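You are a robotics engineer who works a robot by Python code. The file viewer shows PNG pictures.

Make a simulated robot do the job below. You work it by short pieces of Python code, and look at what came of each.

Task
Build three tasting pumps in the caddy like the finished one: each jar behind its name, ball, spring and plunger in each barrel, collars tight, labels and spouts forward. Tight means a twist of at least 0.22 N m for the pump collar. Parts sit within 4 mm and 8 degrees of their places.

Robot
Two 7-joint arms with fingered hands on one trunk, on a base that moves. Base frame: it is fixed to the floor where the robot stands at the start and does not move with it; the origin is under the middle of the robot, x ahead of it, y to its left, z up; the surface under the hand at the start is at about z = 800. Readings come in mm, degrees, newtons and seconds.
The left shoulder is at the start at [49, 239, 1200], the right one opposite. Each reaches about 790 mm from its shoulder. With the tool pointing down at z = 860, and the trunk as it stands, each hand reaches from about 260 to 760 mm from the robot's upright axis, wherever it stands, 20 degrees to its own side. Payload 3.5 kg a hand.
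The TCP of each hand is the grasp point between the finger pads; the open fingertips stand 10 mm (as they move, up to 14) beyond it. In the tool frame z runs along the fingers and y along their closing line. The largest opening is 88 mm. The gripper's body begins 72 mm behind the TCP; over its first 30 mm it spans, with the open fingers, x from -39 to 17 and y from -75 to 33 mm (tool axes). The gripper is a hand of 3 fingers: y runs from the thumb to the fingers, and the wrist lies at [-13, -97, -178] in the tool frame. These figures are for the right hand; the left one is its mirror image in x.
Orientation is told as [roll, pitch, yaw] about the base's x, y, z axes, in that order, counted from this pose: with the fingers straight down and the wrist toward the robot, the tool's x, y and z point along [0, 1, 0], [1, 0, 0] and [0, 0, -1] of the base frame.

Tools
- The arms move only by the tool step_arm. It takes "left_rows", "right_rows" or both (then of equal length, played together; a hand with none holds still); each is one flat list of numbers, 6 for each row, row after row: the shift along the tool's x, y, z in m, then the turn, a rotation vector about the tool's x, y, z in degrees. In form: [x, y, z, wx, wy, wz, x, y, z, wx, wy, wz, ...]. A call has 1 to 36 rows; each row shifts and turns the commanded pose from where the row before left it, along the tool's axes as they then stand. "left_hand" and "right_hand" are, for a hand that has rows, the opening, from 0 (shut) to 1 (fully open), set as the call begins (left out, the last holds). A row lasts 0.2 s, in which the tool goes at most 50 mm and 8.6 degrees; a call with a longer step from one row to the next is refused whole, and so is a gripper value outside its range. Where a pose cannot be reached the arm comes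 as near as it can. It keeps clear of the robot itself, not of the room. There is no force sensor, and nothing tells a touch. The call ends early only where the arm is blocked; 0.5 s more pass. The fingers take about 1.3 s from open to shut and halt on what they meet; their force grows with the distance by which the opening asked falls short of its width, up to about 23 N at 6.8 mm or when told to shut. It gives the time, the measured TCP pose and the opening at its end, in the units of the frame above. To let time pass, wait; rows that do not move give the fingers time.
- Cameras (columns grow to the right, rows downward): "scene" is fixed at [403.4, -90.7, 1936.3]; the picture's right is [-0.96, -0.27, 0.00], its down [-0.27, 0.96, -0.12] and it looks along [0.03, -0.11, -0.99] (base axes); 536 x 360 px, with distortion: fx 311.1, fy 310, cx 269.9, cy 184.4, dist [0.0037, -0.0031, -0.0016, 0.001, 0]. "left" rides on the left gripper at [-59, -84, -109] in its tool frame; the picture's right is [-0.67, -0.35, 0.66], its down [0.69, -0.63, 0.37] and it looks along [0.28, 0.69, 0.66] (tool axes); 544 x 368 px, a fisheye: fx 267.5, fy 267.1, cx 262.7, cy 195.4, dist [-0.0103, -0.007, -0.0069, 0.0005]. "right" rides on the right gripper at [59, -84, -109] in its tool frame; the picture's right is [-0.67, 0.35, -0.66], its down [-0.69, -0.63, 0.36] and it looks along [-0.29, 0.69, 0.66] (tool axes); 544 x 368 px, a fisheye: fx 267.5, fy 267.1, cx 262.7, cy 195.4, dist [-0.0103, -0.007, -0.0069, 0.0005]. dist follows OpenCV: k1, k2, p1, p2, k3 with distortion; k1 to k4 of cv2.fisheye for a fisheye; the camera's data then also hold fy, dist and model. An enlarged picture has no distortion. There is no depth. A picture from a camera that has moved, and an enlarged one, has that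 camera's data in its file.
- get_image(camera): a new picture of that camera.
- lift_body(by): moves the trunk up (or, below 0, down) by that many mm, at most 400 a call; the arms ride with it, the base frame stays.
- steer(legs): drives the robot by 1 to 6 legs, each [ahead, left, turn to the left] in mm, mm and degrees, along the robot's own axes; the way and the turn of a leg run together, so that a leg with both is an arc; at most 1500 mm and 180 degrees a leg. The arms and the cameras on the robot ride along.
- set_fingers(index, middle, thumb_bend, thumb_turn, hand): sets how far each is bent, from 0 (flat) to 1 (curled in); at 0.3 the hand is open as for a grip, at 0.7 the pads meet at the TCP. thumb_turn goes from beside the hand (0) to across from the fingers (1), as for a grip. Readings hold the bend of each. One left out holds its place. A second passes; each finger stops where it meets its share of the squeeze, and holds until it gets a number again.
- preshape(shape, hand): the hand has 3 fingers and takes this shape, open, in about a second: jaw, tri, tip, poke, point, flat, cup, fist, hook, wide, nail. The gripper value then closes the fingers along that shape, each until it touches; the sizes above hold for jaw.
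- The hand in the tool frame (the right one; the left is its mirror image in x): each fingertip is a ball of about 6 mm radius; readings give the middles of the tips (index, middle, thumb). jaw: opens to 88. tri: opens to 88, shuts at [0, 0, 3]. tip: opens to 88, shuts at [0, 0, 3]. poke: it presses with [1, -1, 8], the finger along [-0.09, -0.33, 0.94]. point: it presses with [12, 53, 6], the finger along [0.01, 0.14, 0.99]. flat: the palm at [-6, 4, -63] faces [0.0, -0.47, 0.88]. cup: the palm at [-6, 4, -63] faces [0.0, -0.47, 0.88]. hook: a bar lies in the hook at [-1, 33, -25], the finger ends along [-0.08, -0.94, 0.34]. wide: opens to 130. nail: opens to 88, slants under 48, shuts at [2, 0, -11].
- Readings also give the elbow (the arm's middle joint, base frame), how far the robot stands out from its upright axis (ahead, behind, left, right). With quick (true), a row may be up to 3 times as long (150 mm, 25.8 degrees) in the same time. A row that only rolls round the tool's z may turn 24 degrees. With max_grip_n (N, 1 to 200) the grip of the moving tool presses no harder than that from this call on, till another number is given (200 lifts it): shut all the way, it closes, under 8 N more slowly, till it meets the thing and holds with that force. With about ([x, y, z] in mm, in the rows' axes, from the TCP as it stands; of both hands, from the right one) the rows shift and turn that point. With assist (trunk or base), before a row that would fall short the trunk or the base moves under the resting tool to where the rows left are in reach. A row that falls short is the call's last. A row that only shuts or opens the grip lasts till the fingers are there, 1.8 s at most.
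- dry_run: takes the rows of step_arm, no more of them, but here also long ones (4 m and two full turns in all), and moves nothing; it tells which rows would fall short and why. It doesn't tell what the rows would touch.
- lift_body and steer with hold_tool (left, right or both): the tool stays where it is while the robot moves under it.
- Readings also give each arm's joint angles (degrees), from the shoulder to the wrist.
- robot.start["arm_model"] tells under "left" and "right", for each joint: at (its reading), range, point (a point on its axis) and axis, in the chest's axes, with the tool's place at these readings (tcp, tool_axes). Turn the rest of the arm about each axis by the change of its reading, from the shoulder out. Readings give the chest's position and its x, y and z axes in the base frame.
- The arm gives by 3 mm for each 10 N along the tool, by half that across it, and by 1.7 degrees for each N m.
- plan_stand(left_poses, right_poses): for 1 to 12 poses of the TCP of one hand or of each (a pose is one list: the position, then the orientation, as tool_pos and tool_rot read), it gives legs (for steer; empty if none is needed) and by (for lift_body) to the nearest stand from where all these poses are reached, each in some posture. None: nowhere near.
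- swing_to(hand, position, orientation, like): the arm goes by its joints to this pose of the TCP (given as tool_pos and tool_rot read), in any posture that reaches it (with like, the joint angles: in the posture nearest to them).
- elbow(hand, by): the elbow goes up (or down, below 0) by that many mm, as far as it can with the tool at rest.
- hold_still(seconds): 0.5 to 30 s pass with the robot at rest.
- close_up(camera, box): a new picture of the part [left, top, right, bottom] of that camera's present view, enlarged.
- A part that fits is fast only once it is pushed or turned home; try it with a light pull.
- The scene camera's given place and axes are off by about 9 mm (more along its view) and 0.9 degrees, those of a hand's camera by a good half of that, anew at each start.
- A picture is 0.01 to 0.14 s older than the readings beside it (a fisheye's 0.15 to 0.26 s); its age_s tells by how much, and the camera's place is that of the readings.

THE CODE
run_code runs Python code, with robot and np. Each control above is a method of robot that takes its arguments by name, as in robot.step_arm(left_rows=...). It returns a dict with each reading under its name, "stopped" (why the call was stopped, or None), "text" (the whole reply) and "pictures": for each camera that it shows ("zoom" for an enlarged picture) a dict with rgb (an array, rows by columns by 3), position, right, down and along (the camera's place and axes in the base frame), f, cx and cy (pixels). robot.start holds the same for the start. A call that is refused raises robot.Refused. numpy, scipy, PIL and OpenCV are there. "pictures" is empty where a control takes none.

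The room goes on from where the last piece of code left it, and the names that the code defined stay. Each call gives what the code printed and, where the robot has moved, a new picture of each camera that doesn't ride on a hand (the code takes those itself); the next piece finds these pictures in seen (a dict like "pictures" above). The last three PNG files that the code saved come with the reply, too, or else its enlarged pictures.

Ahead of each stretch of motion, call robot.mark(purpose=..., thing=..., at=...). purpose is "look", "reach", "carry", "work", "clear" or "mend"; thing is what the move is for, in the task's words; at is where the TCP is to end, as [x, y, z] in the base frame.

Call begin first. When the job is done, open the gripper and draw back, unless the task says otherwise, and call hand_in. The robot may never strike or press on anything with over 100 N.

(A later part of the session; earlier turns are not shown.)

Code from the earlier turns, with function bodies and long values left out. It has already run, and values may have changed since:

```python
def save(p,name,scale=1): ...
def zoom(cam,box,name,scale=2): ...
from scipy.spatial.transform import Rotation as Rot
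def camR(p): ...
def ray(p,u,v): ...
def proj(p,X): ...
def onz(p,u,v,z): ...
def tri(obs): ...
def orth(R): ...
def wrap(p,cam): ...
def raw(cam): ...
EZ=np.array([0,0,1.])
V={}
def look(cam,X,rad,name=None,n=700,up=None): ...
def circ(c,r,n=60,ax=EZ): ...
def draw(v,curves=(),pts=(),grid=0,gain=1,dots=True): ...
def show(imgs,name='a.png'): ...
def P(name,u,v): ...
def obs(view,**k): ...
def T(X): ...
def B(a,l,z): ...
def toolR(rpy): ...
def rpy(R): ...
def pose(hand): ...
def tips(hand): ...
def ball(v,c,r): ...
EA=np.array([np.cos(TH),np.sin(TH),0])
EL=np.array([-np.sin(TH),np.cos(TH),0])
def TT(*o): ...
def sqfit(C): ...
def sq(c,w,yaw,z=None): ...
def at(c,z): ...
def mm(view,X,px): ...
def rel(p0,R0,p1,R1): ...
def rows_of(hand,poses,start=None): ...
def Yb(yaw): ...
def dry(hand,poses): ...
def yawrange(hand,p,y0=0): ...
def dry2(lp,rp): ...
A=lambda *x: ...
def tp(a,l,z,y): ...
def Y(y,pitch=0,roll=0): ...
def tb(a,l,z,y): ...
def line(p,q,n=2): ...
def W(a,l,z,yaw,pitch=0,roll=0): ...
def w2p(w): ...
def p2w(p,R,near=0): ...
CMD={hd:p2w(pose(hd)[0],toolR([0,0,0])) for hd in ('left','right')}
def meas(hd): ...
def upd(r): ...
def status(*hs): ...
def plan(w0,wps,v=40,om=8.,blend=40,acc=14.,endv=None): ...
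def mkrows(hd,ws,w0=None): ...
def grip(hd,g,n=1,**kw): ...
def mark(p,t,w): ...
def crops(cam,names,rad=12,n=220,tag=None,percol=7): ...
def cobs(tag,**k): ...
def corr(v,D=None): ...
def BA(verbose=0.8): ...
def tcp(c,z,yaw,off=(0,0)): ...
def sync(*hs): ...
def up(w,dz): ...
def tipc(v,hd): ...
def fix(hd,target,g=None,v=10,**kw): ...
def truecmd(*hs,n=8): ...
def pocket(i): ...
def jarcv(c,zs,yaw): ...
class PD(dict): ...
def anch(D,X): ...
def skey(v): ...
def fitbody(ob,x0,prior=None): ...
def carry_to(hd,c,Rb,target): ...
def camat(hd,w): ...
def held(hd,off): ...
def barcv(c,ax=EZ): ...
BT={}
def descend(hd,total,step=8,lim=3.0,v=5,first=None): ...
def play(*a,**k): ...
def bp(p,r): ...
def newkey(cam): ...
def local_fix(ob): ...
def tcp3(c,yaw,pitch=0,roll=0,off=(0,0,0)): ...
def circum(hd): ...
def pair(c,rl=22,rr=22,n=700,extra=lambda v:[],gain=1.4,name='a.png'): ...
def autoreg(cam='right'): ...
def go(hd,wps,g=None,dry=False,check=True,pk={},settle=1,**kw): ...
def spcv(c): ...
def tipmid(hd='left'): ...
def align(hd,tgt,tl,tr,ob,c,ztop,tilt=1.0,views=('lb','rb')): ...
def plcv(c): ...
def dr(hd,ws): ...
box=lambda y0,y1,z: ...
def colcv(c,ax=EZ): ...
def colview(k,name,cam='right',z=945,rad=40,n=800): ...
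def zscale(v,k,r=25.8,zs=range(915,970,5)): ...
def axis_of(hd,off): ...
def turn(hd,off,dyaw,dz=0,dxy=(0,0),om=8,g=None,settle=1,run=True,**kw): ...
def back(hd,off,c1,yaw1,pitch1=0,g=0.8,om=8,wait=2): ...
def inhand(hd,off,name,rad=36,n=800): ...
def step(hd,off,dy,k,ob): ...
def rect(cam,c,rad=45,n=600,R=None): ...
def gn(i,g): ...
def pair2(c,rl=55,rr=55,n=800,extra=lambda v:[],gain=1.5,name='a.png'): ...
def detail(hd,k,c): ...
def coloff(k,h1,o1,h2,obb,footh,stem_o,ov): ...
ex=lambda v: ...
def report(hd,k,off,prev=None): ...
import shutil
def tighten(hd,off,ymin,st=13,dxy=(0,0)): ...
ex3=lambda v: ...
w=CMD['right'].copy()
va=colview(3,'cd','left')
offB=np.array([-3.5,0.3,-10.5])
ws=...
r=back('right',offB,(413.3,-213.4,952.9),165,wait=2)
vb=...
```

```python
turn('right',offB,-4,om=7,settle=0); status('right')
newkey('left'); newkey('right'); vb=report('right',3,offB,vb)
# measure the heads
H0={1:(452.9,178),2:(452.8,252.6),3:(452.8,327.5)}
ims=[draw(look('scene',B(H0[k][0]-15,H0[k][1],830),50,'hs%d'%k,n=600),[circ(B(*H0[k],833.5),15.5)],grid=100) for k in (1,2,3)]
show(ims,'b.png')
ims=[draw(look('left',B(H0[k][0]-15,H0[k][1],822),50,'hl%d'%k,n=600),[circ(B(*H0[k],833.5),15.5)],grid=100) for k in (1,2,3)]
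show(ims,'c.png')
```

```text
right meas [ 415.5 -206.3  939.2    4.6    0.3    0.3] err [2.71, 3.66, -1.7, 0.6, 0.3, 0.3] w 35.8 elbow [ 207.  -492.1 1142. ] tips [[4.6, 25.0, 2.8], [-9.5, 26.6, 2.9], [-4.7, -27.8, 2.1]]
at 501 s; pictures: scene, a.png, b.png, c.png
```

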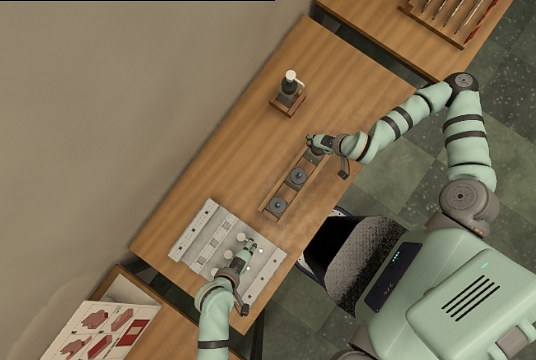

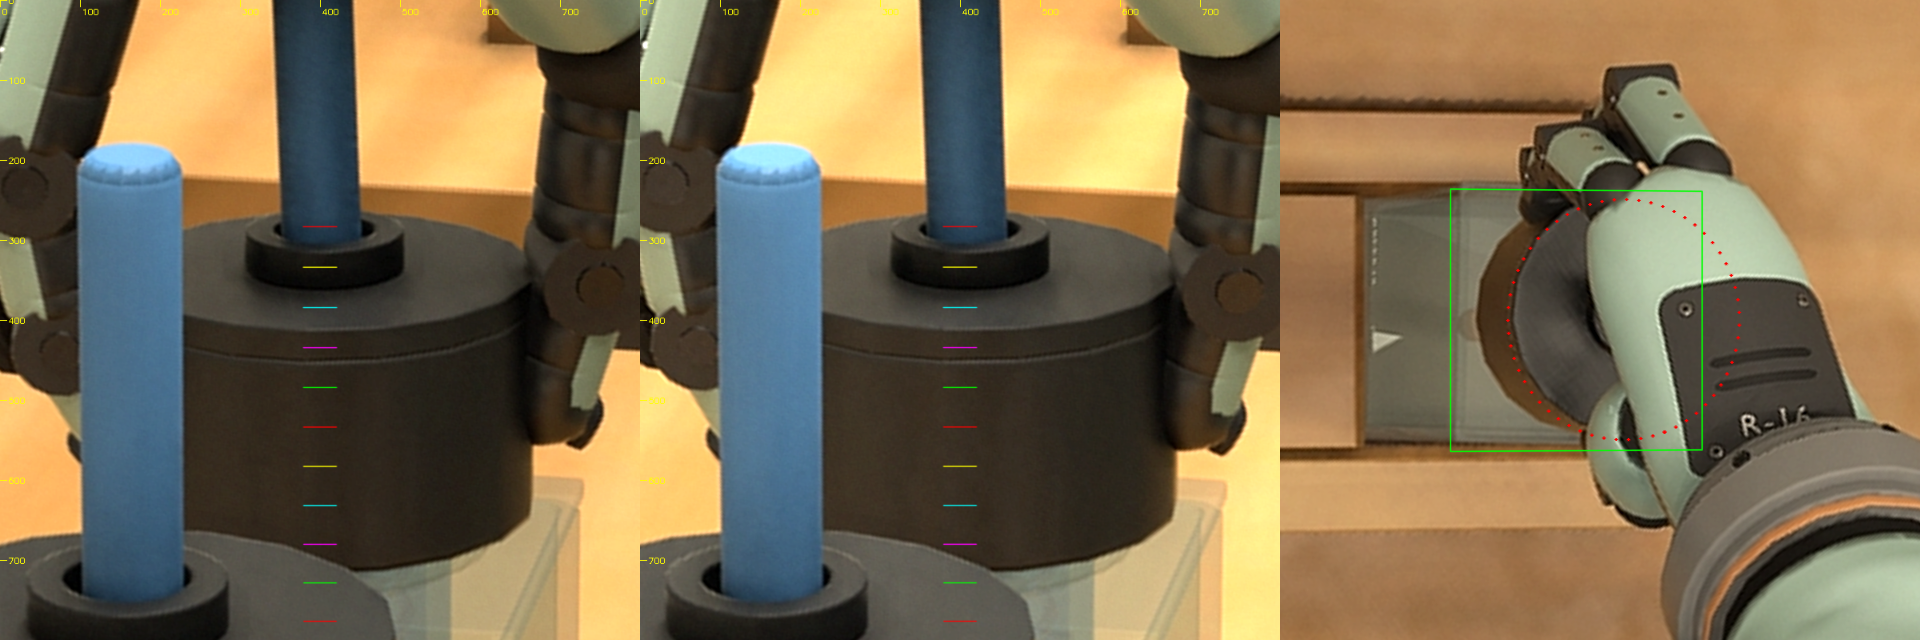

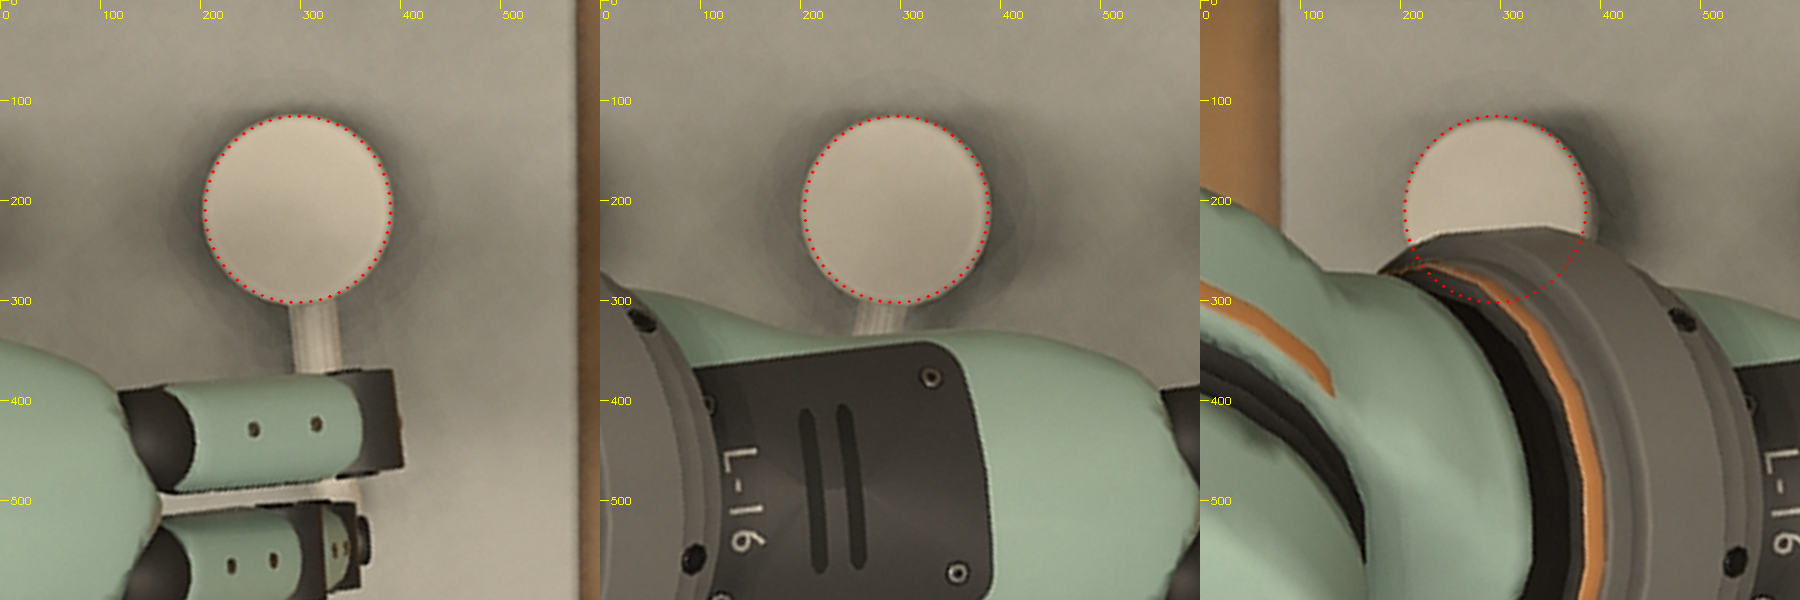

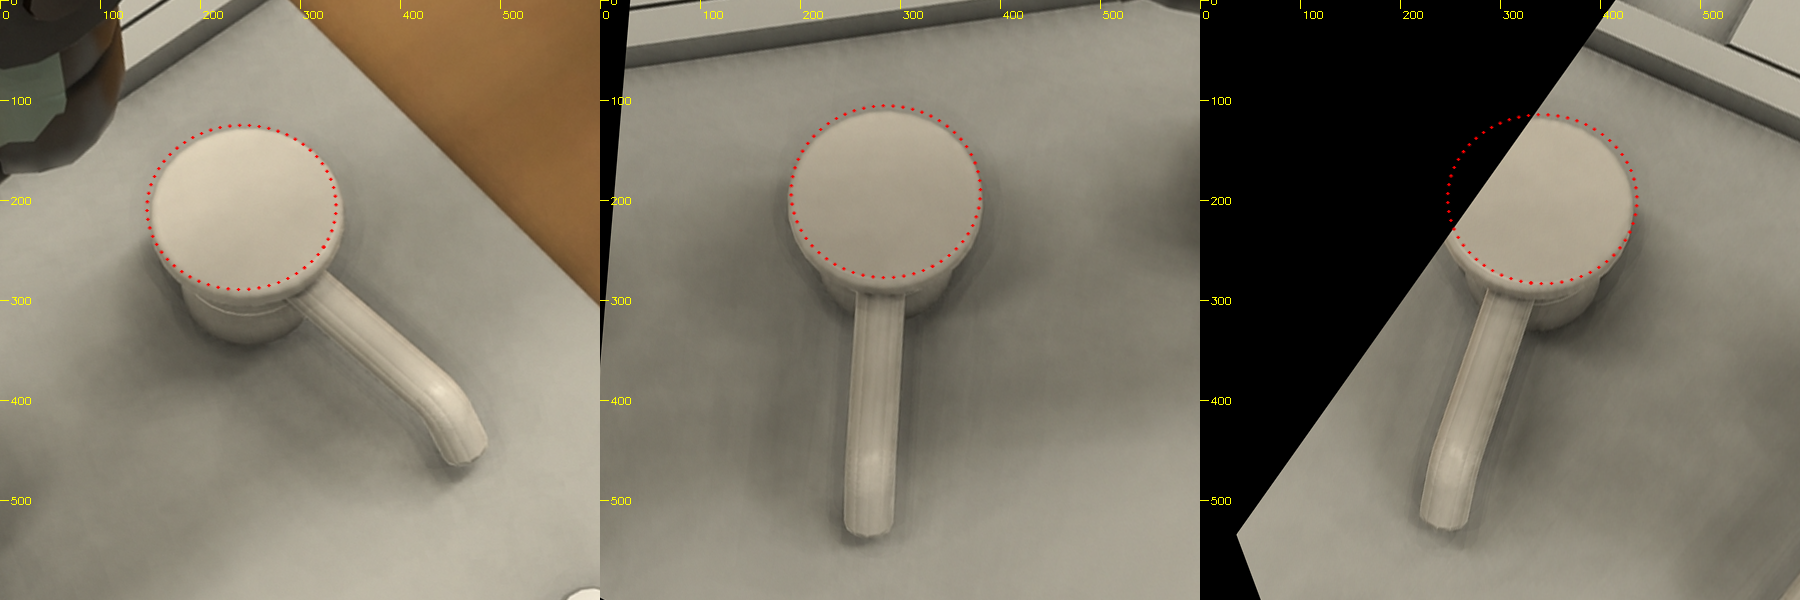

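```python
HA={}
for k,(p,q) in {1:((305,282),(430,390)),2:((280,300),(272,450)),3:((310,300),(262,440))}.items():
    a=T(onz(*P('hl%d'%k,*p),824.5)); b=T(onz(*P('hl%d'%k,*q),824.5)); d=b-a
    HA[k]=np.degrees(np.arctan2(-d[1],-d[0])); print(k,a,b,HA[k],np.degrees(np.arctan2(-(b[1]-H0[k][1]),-(b[0]-H0[k][0]))))
vf=look('left',B(600,-325,1000),45,n=700); vs=look('scene',B(600,-325,1005),50,n=700)
show([draw(vf,[circ(B(613.5,-325,1015.4),15.5)],grid=100),draw(vs,[circ(B(613.5,-325,1015.4),15.5),np.array([B(613.5,-325,1007),B(565,-325,1007)])],grid=100)])
```

```text
1 [438.8 176.  824.5] [410.9 173.1 824.5] 6.04386175381096 6.695382337126844
2 [437.2 255.9 824.5] [411.9 261.1 824.5] -11.499078388403488 -11.743575677260438
3 [437.5 325.4 824.5] [412.3 321.  824.5] 9.960206086473729 9.148000406029286
at 501 s; pictures: a.png
```

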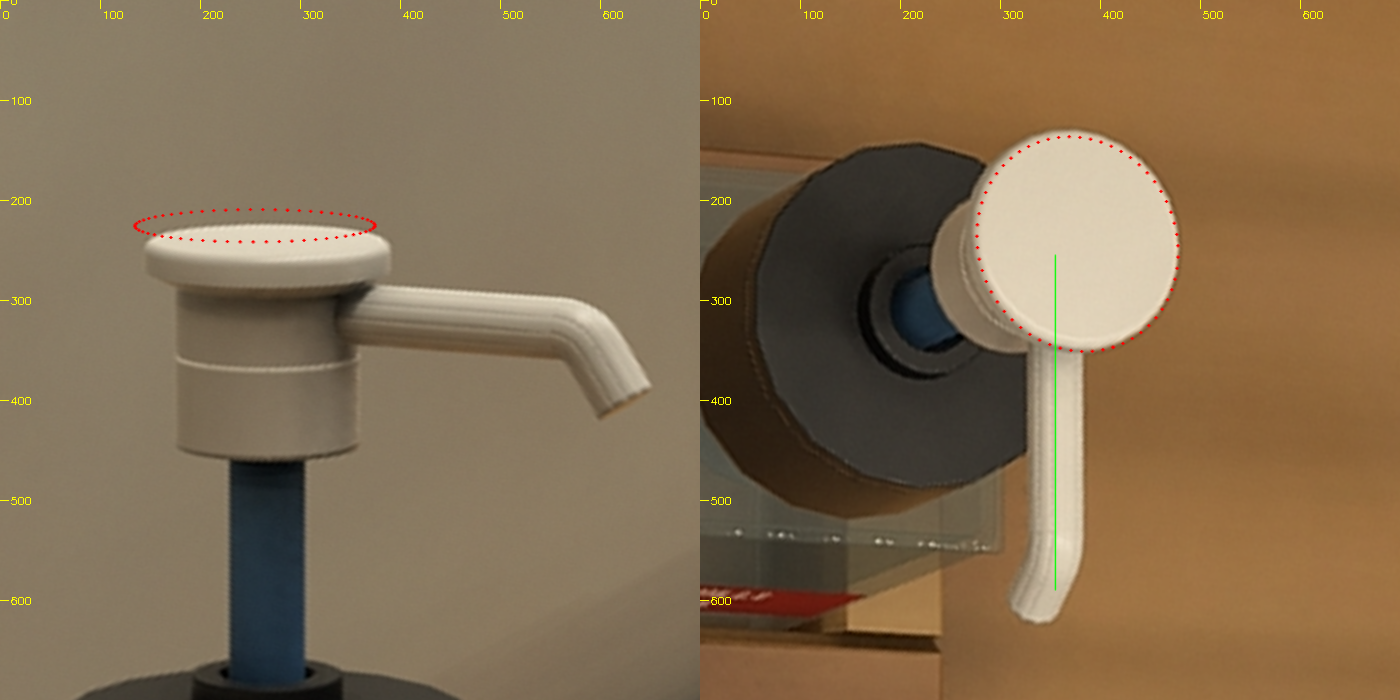

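```python
HA={1:6.4,2:-11.6,3:9.6}
w0=CMD['right'].copy(); r0=w0.copy(); r0[3]+=7
ROBS=W(400,-400,1000,82)
p1=up(r0,85); p1[1]-=8
Rr=plan(r0,[(p1,25),(ROBS,35)],blend=30)
offH=np.array([1.0,0,-8.0])
g=tcp3(np.r_[H0[1],833.5]+[-1.2,0.5,0],-75+HA[1],0,0,offH); print(g)
L=plan(CMD['left'],[(up(g,70),30),(up(g,24),12)],blend=40); L+=[L[-1]]*2
if play(left=L,right=[r0]*3+Rr,dry=True):
    mark('clear','collar',ROBS); play(right=[r0]*3,rh=0.73)
    mark('reach','pump head',g); play(left=L,right=Rr+[Rr[-1]]*2,lh=0.5); status()
    hcv=lambda c:[circ(c,15.5),circ(c-27*EZ,11.5)]
    c=B(*H0[1],833.5); pair(c+3*EZ,45,45,n=800,extra=lambda v:hcv(c)+tipc(v,'left'),gain=1.1)
    show([look('scene',B(414,-95,900),190,n=800),look('right',B(414,-95,920),130,n=800)],'b.png')
```

```text
[450.8 178.1 825.5 -68.6   0.    0. ]
dry 18 rows (every 1): every row is in reach
left meas [452.8 179.1 847.2 -69.    0.2  -0.1] err [2.01, 0.98, -2.3, -0.4, 0.2, -0.1] w 43.5 elbow [ 264.5  453.5 1176.4] tips [[-7.9, 28.9, 3.5], [6.7, 26.8, 3.2], [0.2, -28.8, 2.7]]
right meas [ 402.9 -398.8  997.7   81.4   -0.5    0.1] err [2.88, 1.2, -2.3, -0.6, -0.5, 0.1] w 64.8 elbow [ 120.2 -533.9 1229.8] tips [[5.1, 38.2, 4.3], [-8.6, 37.9, 4.3], [0.0, -39.4, 2.0]]
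right:t505.8 shift [-0.6, -0.1, -0.2, 0.0, -0.0, -0.2] maxres 0.2
at 506 s; pictures: scene, a.png, b.png
```

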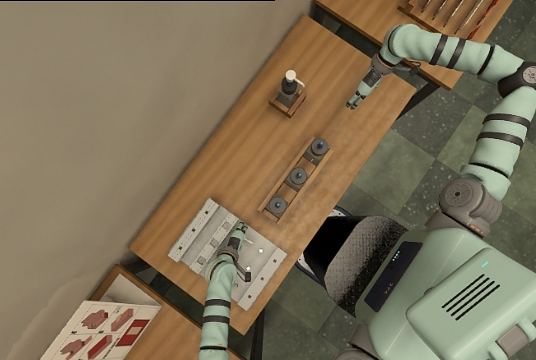

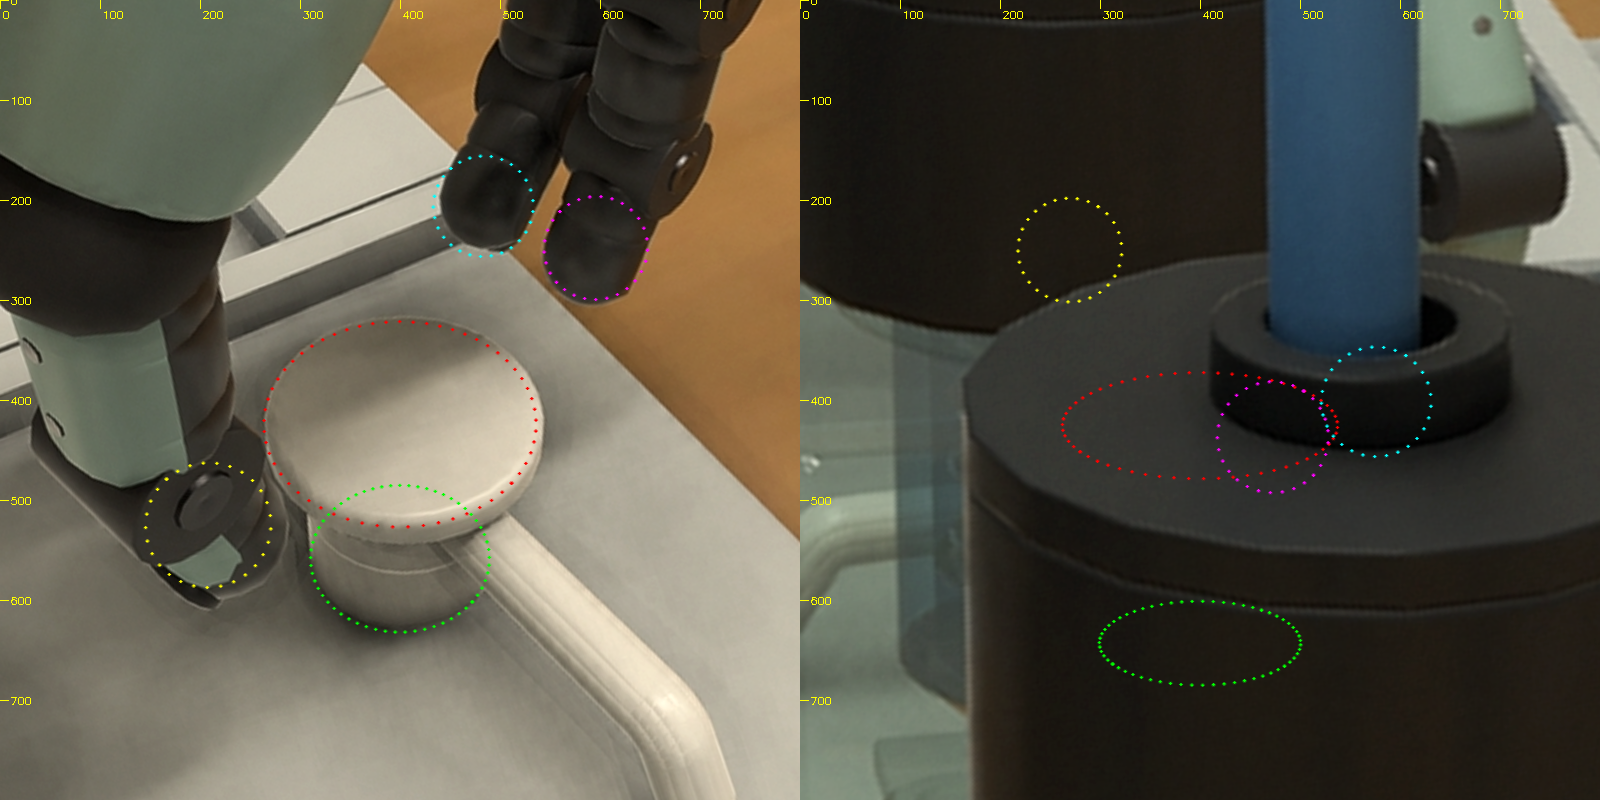

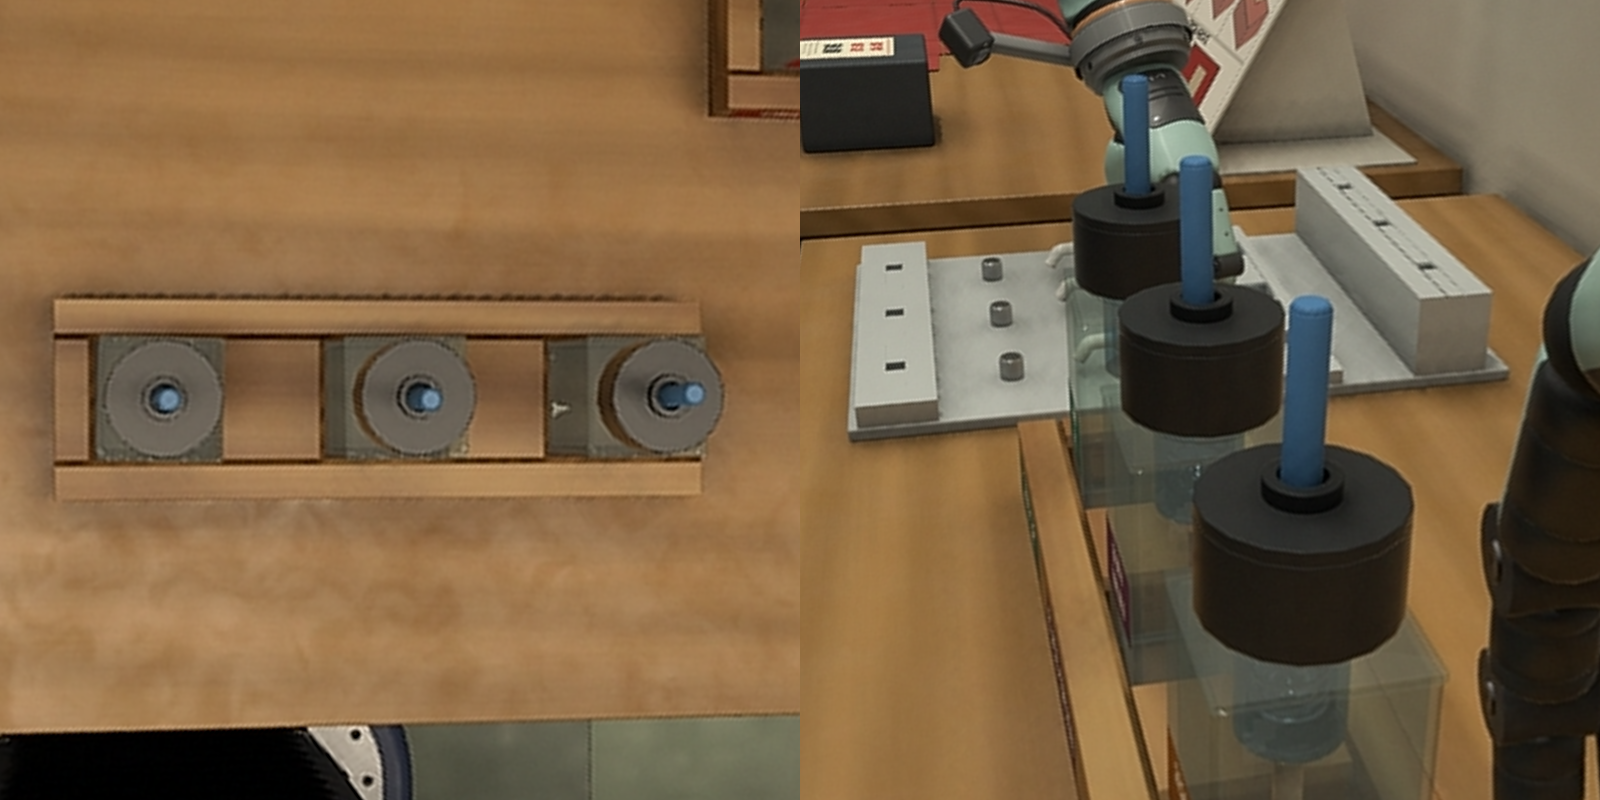

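```python
w=g.copy(); w[:3]+=[-0.6,-1.2,1.5]
go('left',[(up(w,14),7),(w,7)],settle=0,check=False,pk=dict(blend=3))
grip('left',22/88,n=3); status('left'); newkey('left')
def hview(name='hh',rad=42):
    p,R=pose('left'); return look('left',p+R@np.array([-8.,-2,6]),rad,name,n=800,up=-R[:,2])
v=hview(); show([draw(v,hcv(c)+tipc(v,'left'),grid=100,gain=1.1),draw(look('scene',c-15*EA,55,n=800),hcv(c),grid=100)])
```

```text
left meas [451.3 177.3 822.9 -69.    0.2  -0.1] err [1.15, 0.36, -4.1, -0.4, 0.2, -0.1] w 20.2 elbow [ 264.2  449.3 1164.6] tips [[-7.0, 15.0, 2.9], [6.9, 16.7, 2.5], [0.3, -15.6, 1.9]]
at 509 s; pictures: scene, a.png
```

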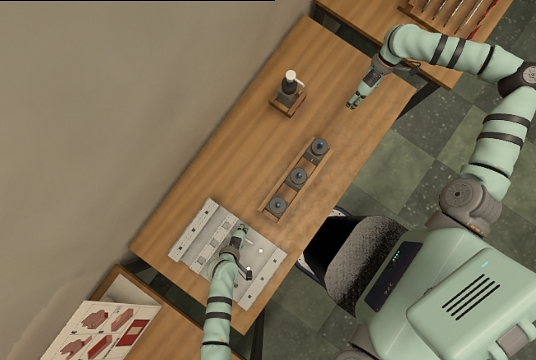

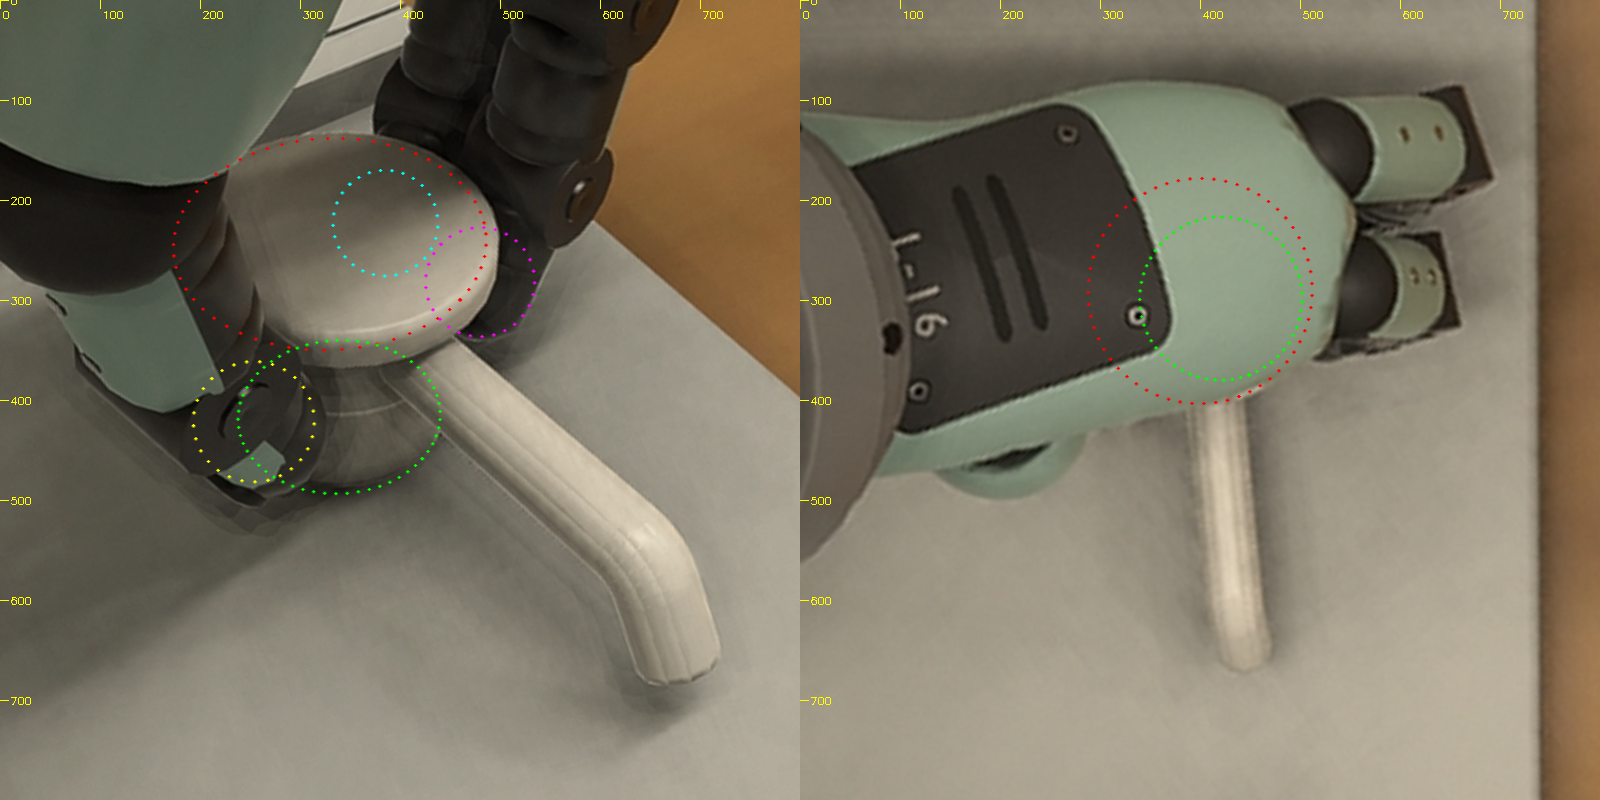

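```python
grip('left',17/88,n=1); status('left')
offH=np.array([1.0,0.8,-10.0])
# stems from scene + right camera
autoreg(); ims=[]
for k in (1,2,3):
    cc=B(BT[k][0],BT[k][1],1000)
    ims.append(np.vstack([draw(look('scene',cc,20,'ss%d'%k,n=400),[circ(cc,5)],grid=100),draw(look('right',cc,20,'sr%d'%k,n=400),[circ(cc,5)],grid=100)]))
show(ims,'b.png')
newkey('left'); v=hview(); show([draw(v,hcv(c)+tipc(v,'left'),grid=100,gain=1.1),draw(look('scene',c-15*EA,55,n=800),hcv(c),grid=100)])
```

```text
left meas [451.3 177.5 822.6 -69.    0.2  -0.1] err [1.08, 0.54, -4.4, -0.4, 0.2, -0.1] w 19.9 elbow [ 264.2  449.3 1164.6] tips [[-7.0, 12.3, 2.8], [7.7, 16.7, 2.8], [-2.0, -13.9, 1.8]]
right:t509.7 shift [-0.6, 0.0, -0.1, 0.0, 0.0, -0.2] maxres 0.2
at 510 s; pictures: scene, b.png, a.png
```

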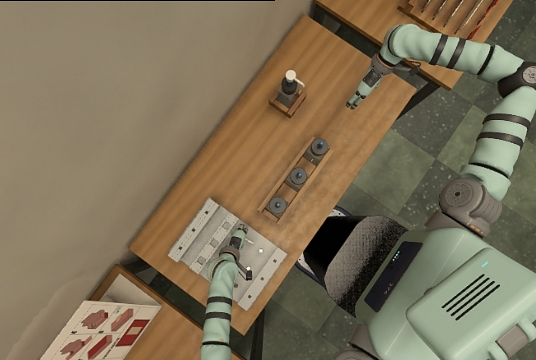

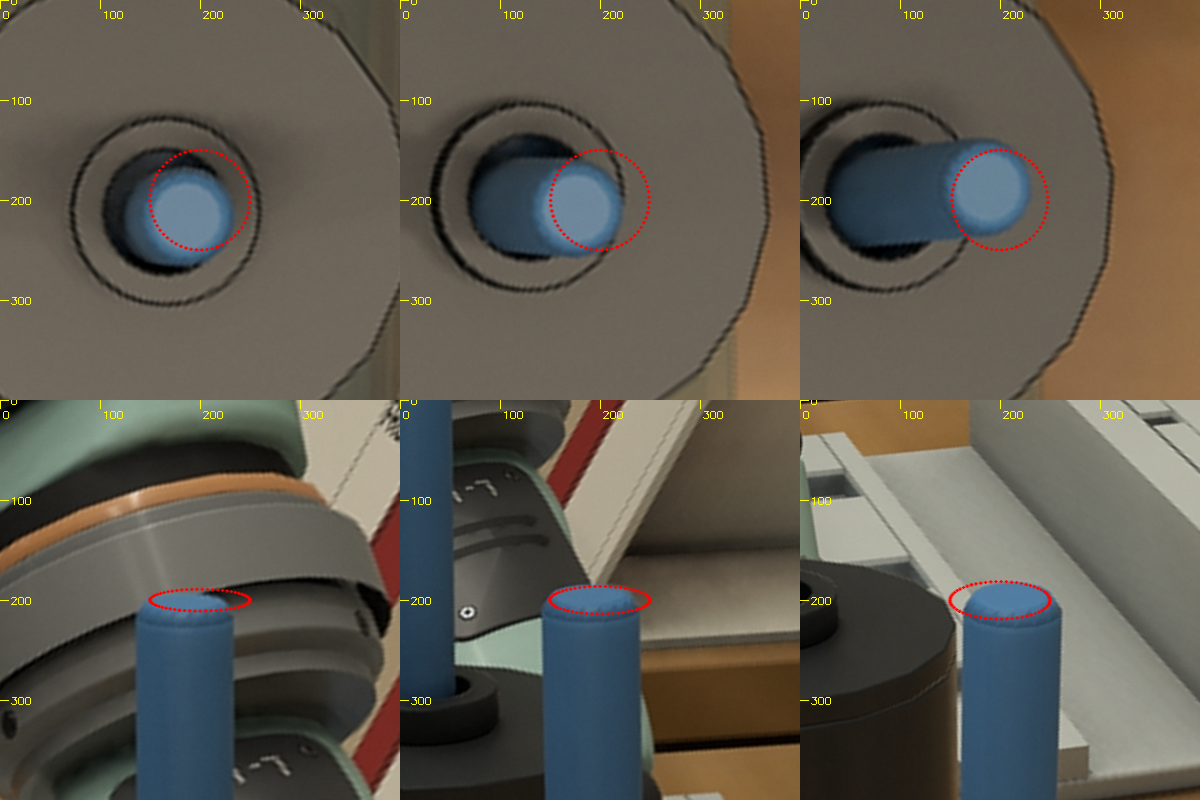

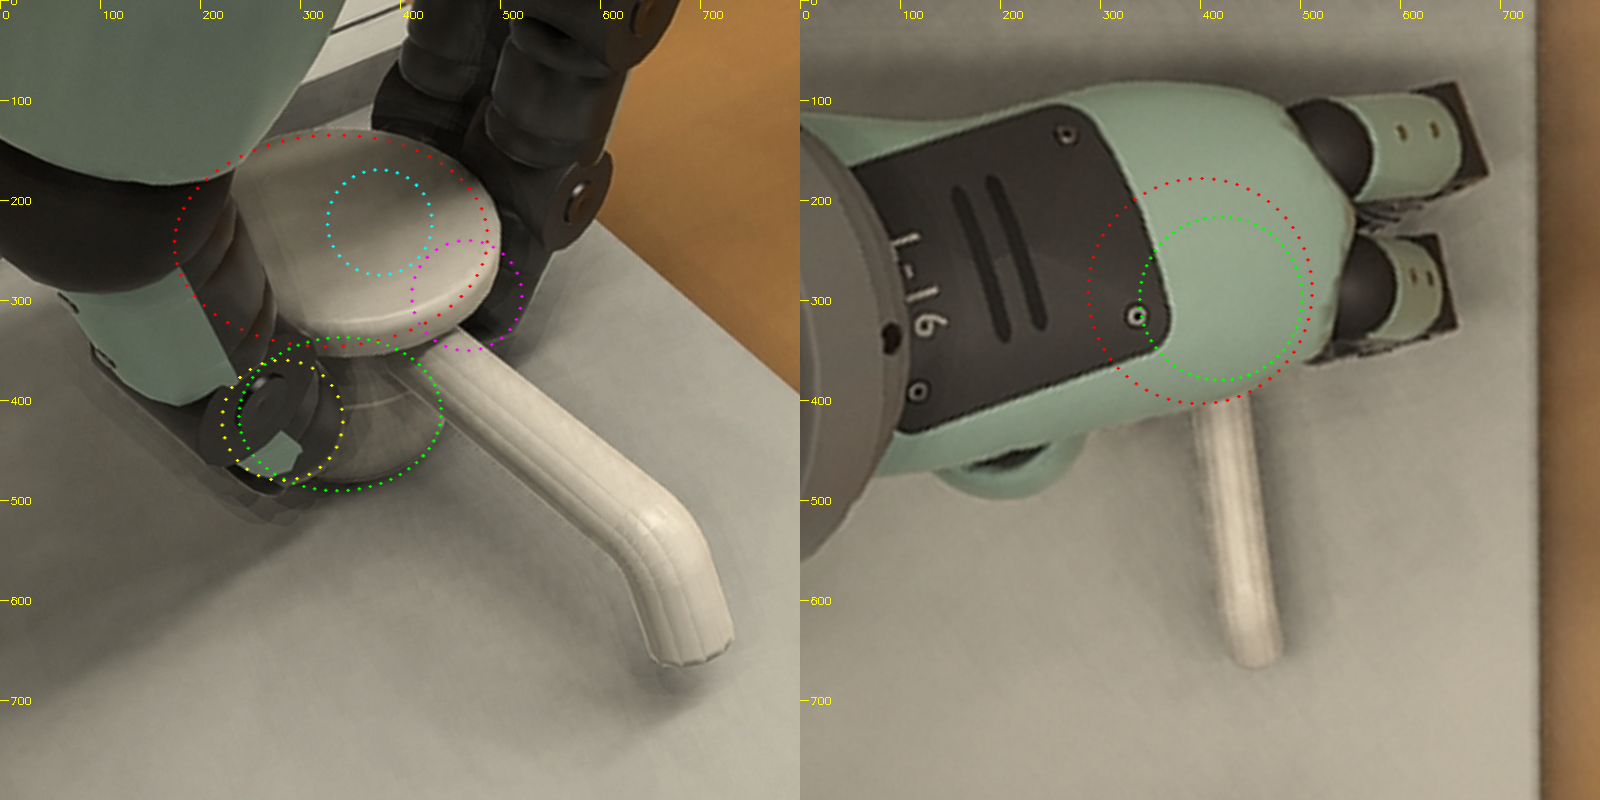

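```python
STM={}
for k,(s,r_) in {1:((186,216),(185,200)),2:((174,208),(191,199)),3:((190,188),(212,199))}.items():
    STM[k]=T(TT(('ss%d'%k,*s),('sr%d'%k,*r_)))
yaw=CMD['left'][3]-6.8
hv=tcp3(np.r_[STM[3][:2],1000+27+6]+[-1.5,0,1.5],yaw,0,0,offH); print(hv)
w0=CMD['left'].copy(); m0=up(w0,25); m1=up(w0,205); m1[1]-=40; m2=up(hv,22); 
mark('carry','pump head',up(hv,-18))
r=go('left',[(m0,10),(m1,40),(m2,42),(hv,8)],settle=2,pk=dict(blend=[10,70,14]))
def hpair(k,z=1005,rad=42):
    c=held('left',offH); cc=B(*STM[k][:2],z)
    pair(cc,rad,rad,n=900,extra=lambda v:hcv(c)+[circ(B(*STM[k]),5)],gain=1.15); return c
if r is not None:
    status('left'); c=hpair(3)
    cc=B(*STM[3][:2],1024); show([draw(look('scene',cc-15*EA,55,'sc',n=700),[np.array([cc,cc-50*EA])],grid=100)],'b.png')
```

```text
[412.9  18.6 999.7] err [0.2 0.2]
[413.1 -93.3 999.4] err [0.2 0.2]
[ 415.6 -210.8  999.6] err [0.2 0.2]
[ 413.  -210.3 1024.5  -75.4    0.     0. ]
dry 20 rows (every 1): every row is in reach
left meas [ 413.6 -209.1 1023.   -75.4    0.     0. ] err [0.66, 1.19, -1.5, 0.0, 0.0, 0.0] w 18.1 elbow [ 344.4  162.8 1278.2] tips [[-7.0, 12.3, 2.8], [7.7, 16.7, 2.8], [-2.0, -13.9, 1.8]]
right:t514.8 shift [-0.3, -0.0, -0.2, 0.0, 0.0, -0.1] maxres 0.2
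at 515 s; pictures: scene, a.png, b.png
```

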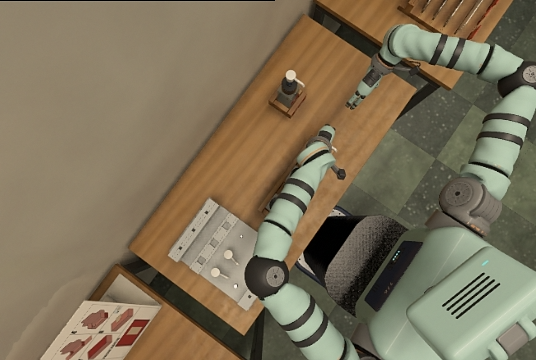

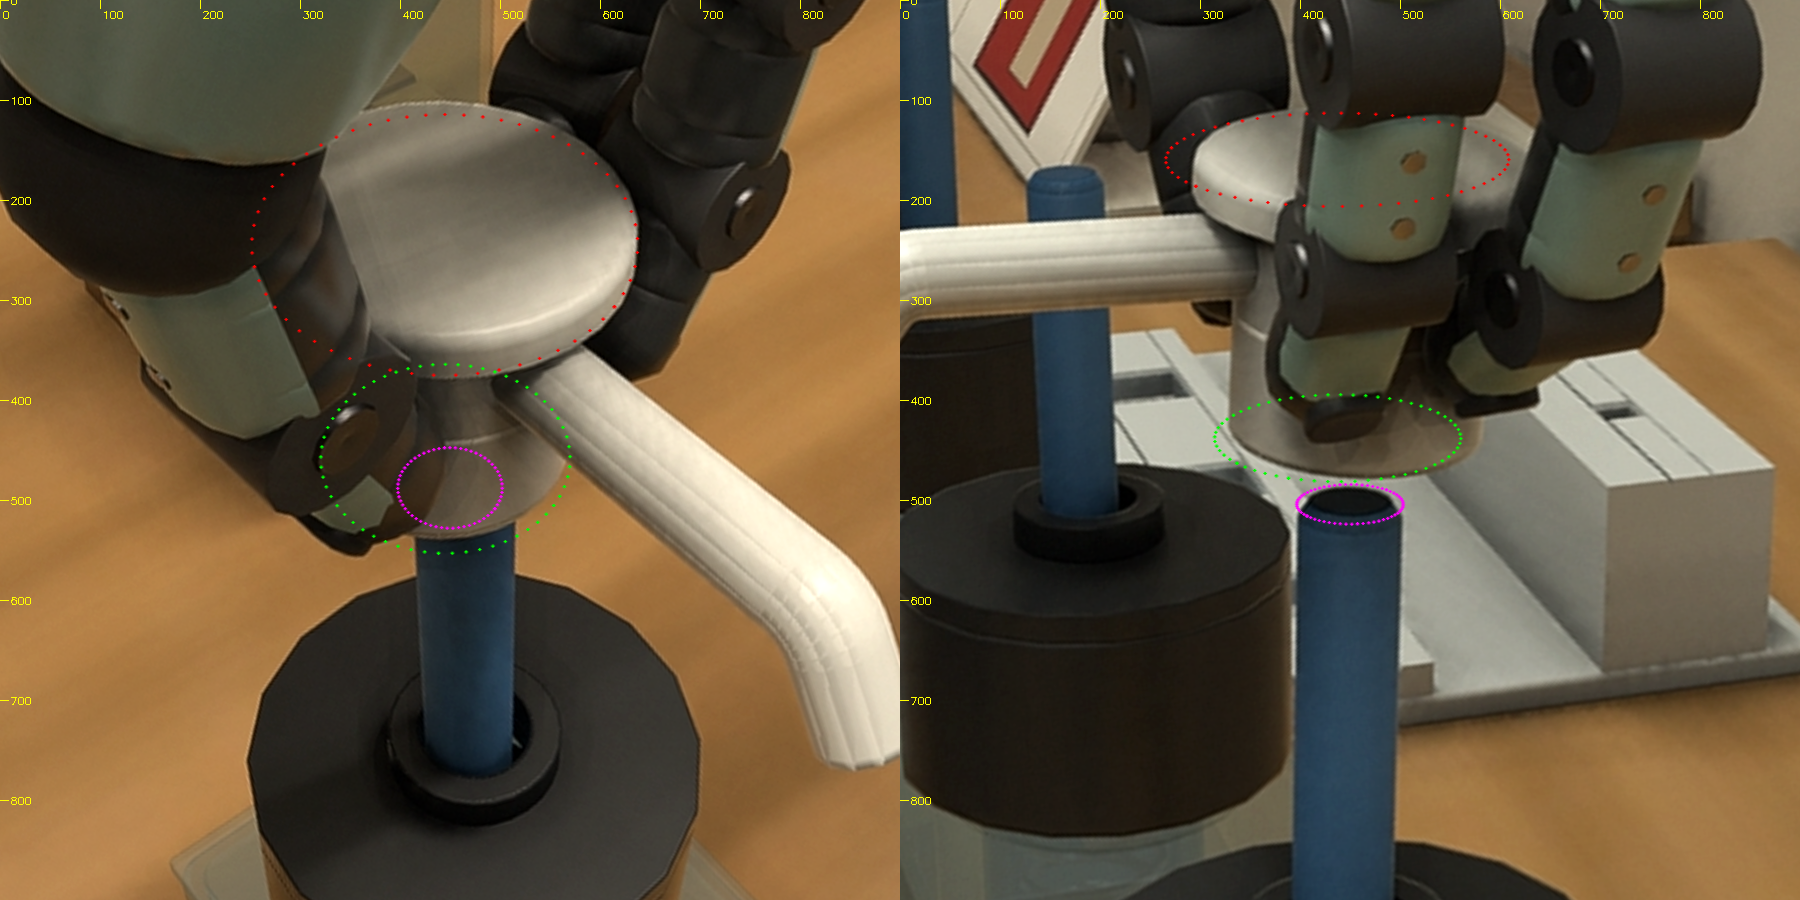

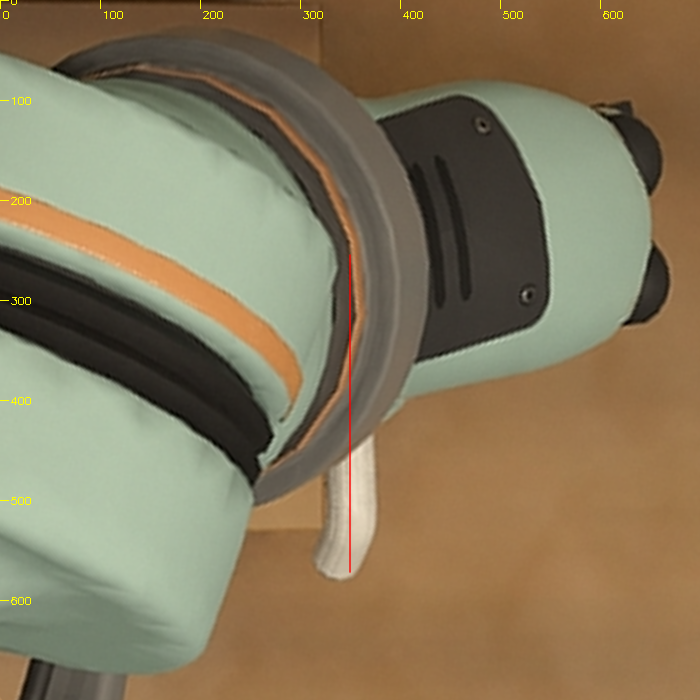

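```python
def hsolve(k,lb,rb,z=1005):
    "lb, rb: (disc x, hub-bottom x, stem-top x); returns shift of the hub and lean (deg toward a, l)"
    M=[];s=[];t=[]
    for n,(d,h,st) in (('lb',lb),('rb',rb)):
        cv=corr(V[n]); X=B(*STM[k][:2],z); r=cv['right']; M.append([r@EA,r@EL])
        dep=lambda zz:(B(*STM[k][:2],zz)-cv['position'])@cv['along']/cv['f']
        off=lambda u,zz:(u-cv['cx'])*dep(zz)
        s.append(off(st,1000)-off(h,z+1)); t.append((off(d,z+26)-off(h,z+1))/25)
    return np.linalg.solve(M,s),np.degrees(np.linalg.solve(M,t))
def hmove(k,sh,ln,dyaw=0,gain=0.8):
    c0=axis_of('left',offH+[0,0,27]); ln=ln*gain
    Rb=Rot.from_euler('xyz',[-ln[1],ln[0],-dyaw],degrees=True).as_matrix()
    return carry_to('left',c0,Rb,c0+np.r_[sh,0])
sh,ln=hsolve(3,(444,445,464),(466,456,450)); print(sh,ln)
w=hmove(3,sh,ln); print(w-CMD['left'])
def jview(k,name,z=925,rad=60): return look('right',B(*STM[k][:2],z),rad,name,n=700)
j0=jview(3,'j0')
go('left',[(up(w,-2),2.5),(up(w,-8),3),(up(w,-20),4)],settle=2,check=False,pk=dict(blend=1.5,om=3,v=10))
status('left'); c=hpair(3,995)
show([draw(j0,grid=100,gain=1.4),draw(jview(3,'j1'),grid=100,gain=1.4)],'b.png')
```

```text
[-1.  -1.5] [ 1.7 -1.3]
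[-1.4 -1.2 -0.  -0.  -1.3  1.1]
left meas [ 411.9 -209.4 1003.5  -75.4   -1.4    0.9] err [0.4, 2.06, -0.95, 0.0, -0.08, -0.2] w 18.9 elbow [ 345.3  161.2 1271.9] tips [[-7.0, 12.3, 2.8], [8.4, 14.3, 2.4], [-2.0, -13.9, 1.8]]
right:t517.3 shift [-0.0, 0.1, -0.1, 0.0, -0.1, -0.1] maxres 0.1
at 517 s; pictures: scene, a.png, b.png
```

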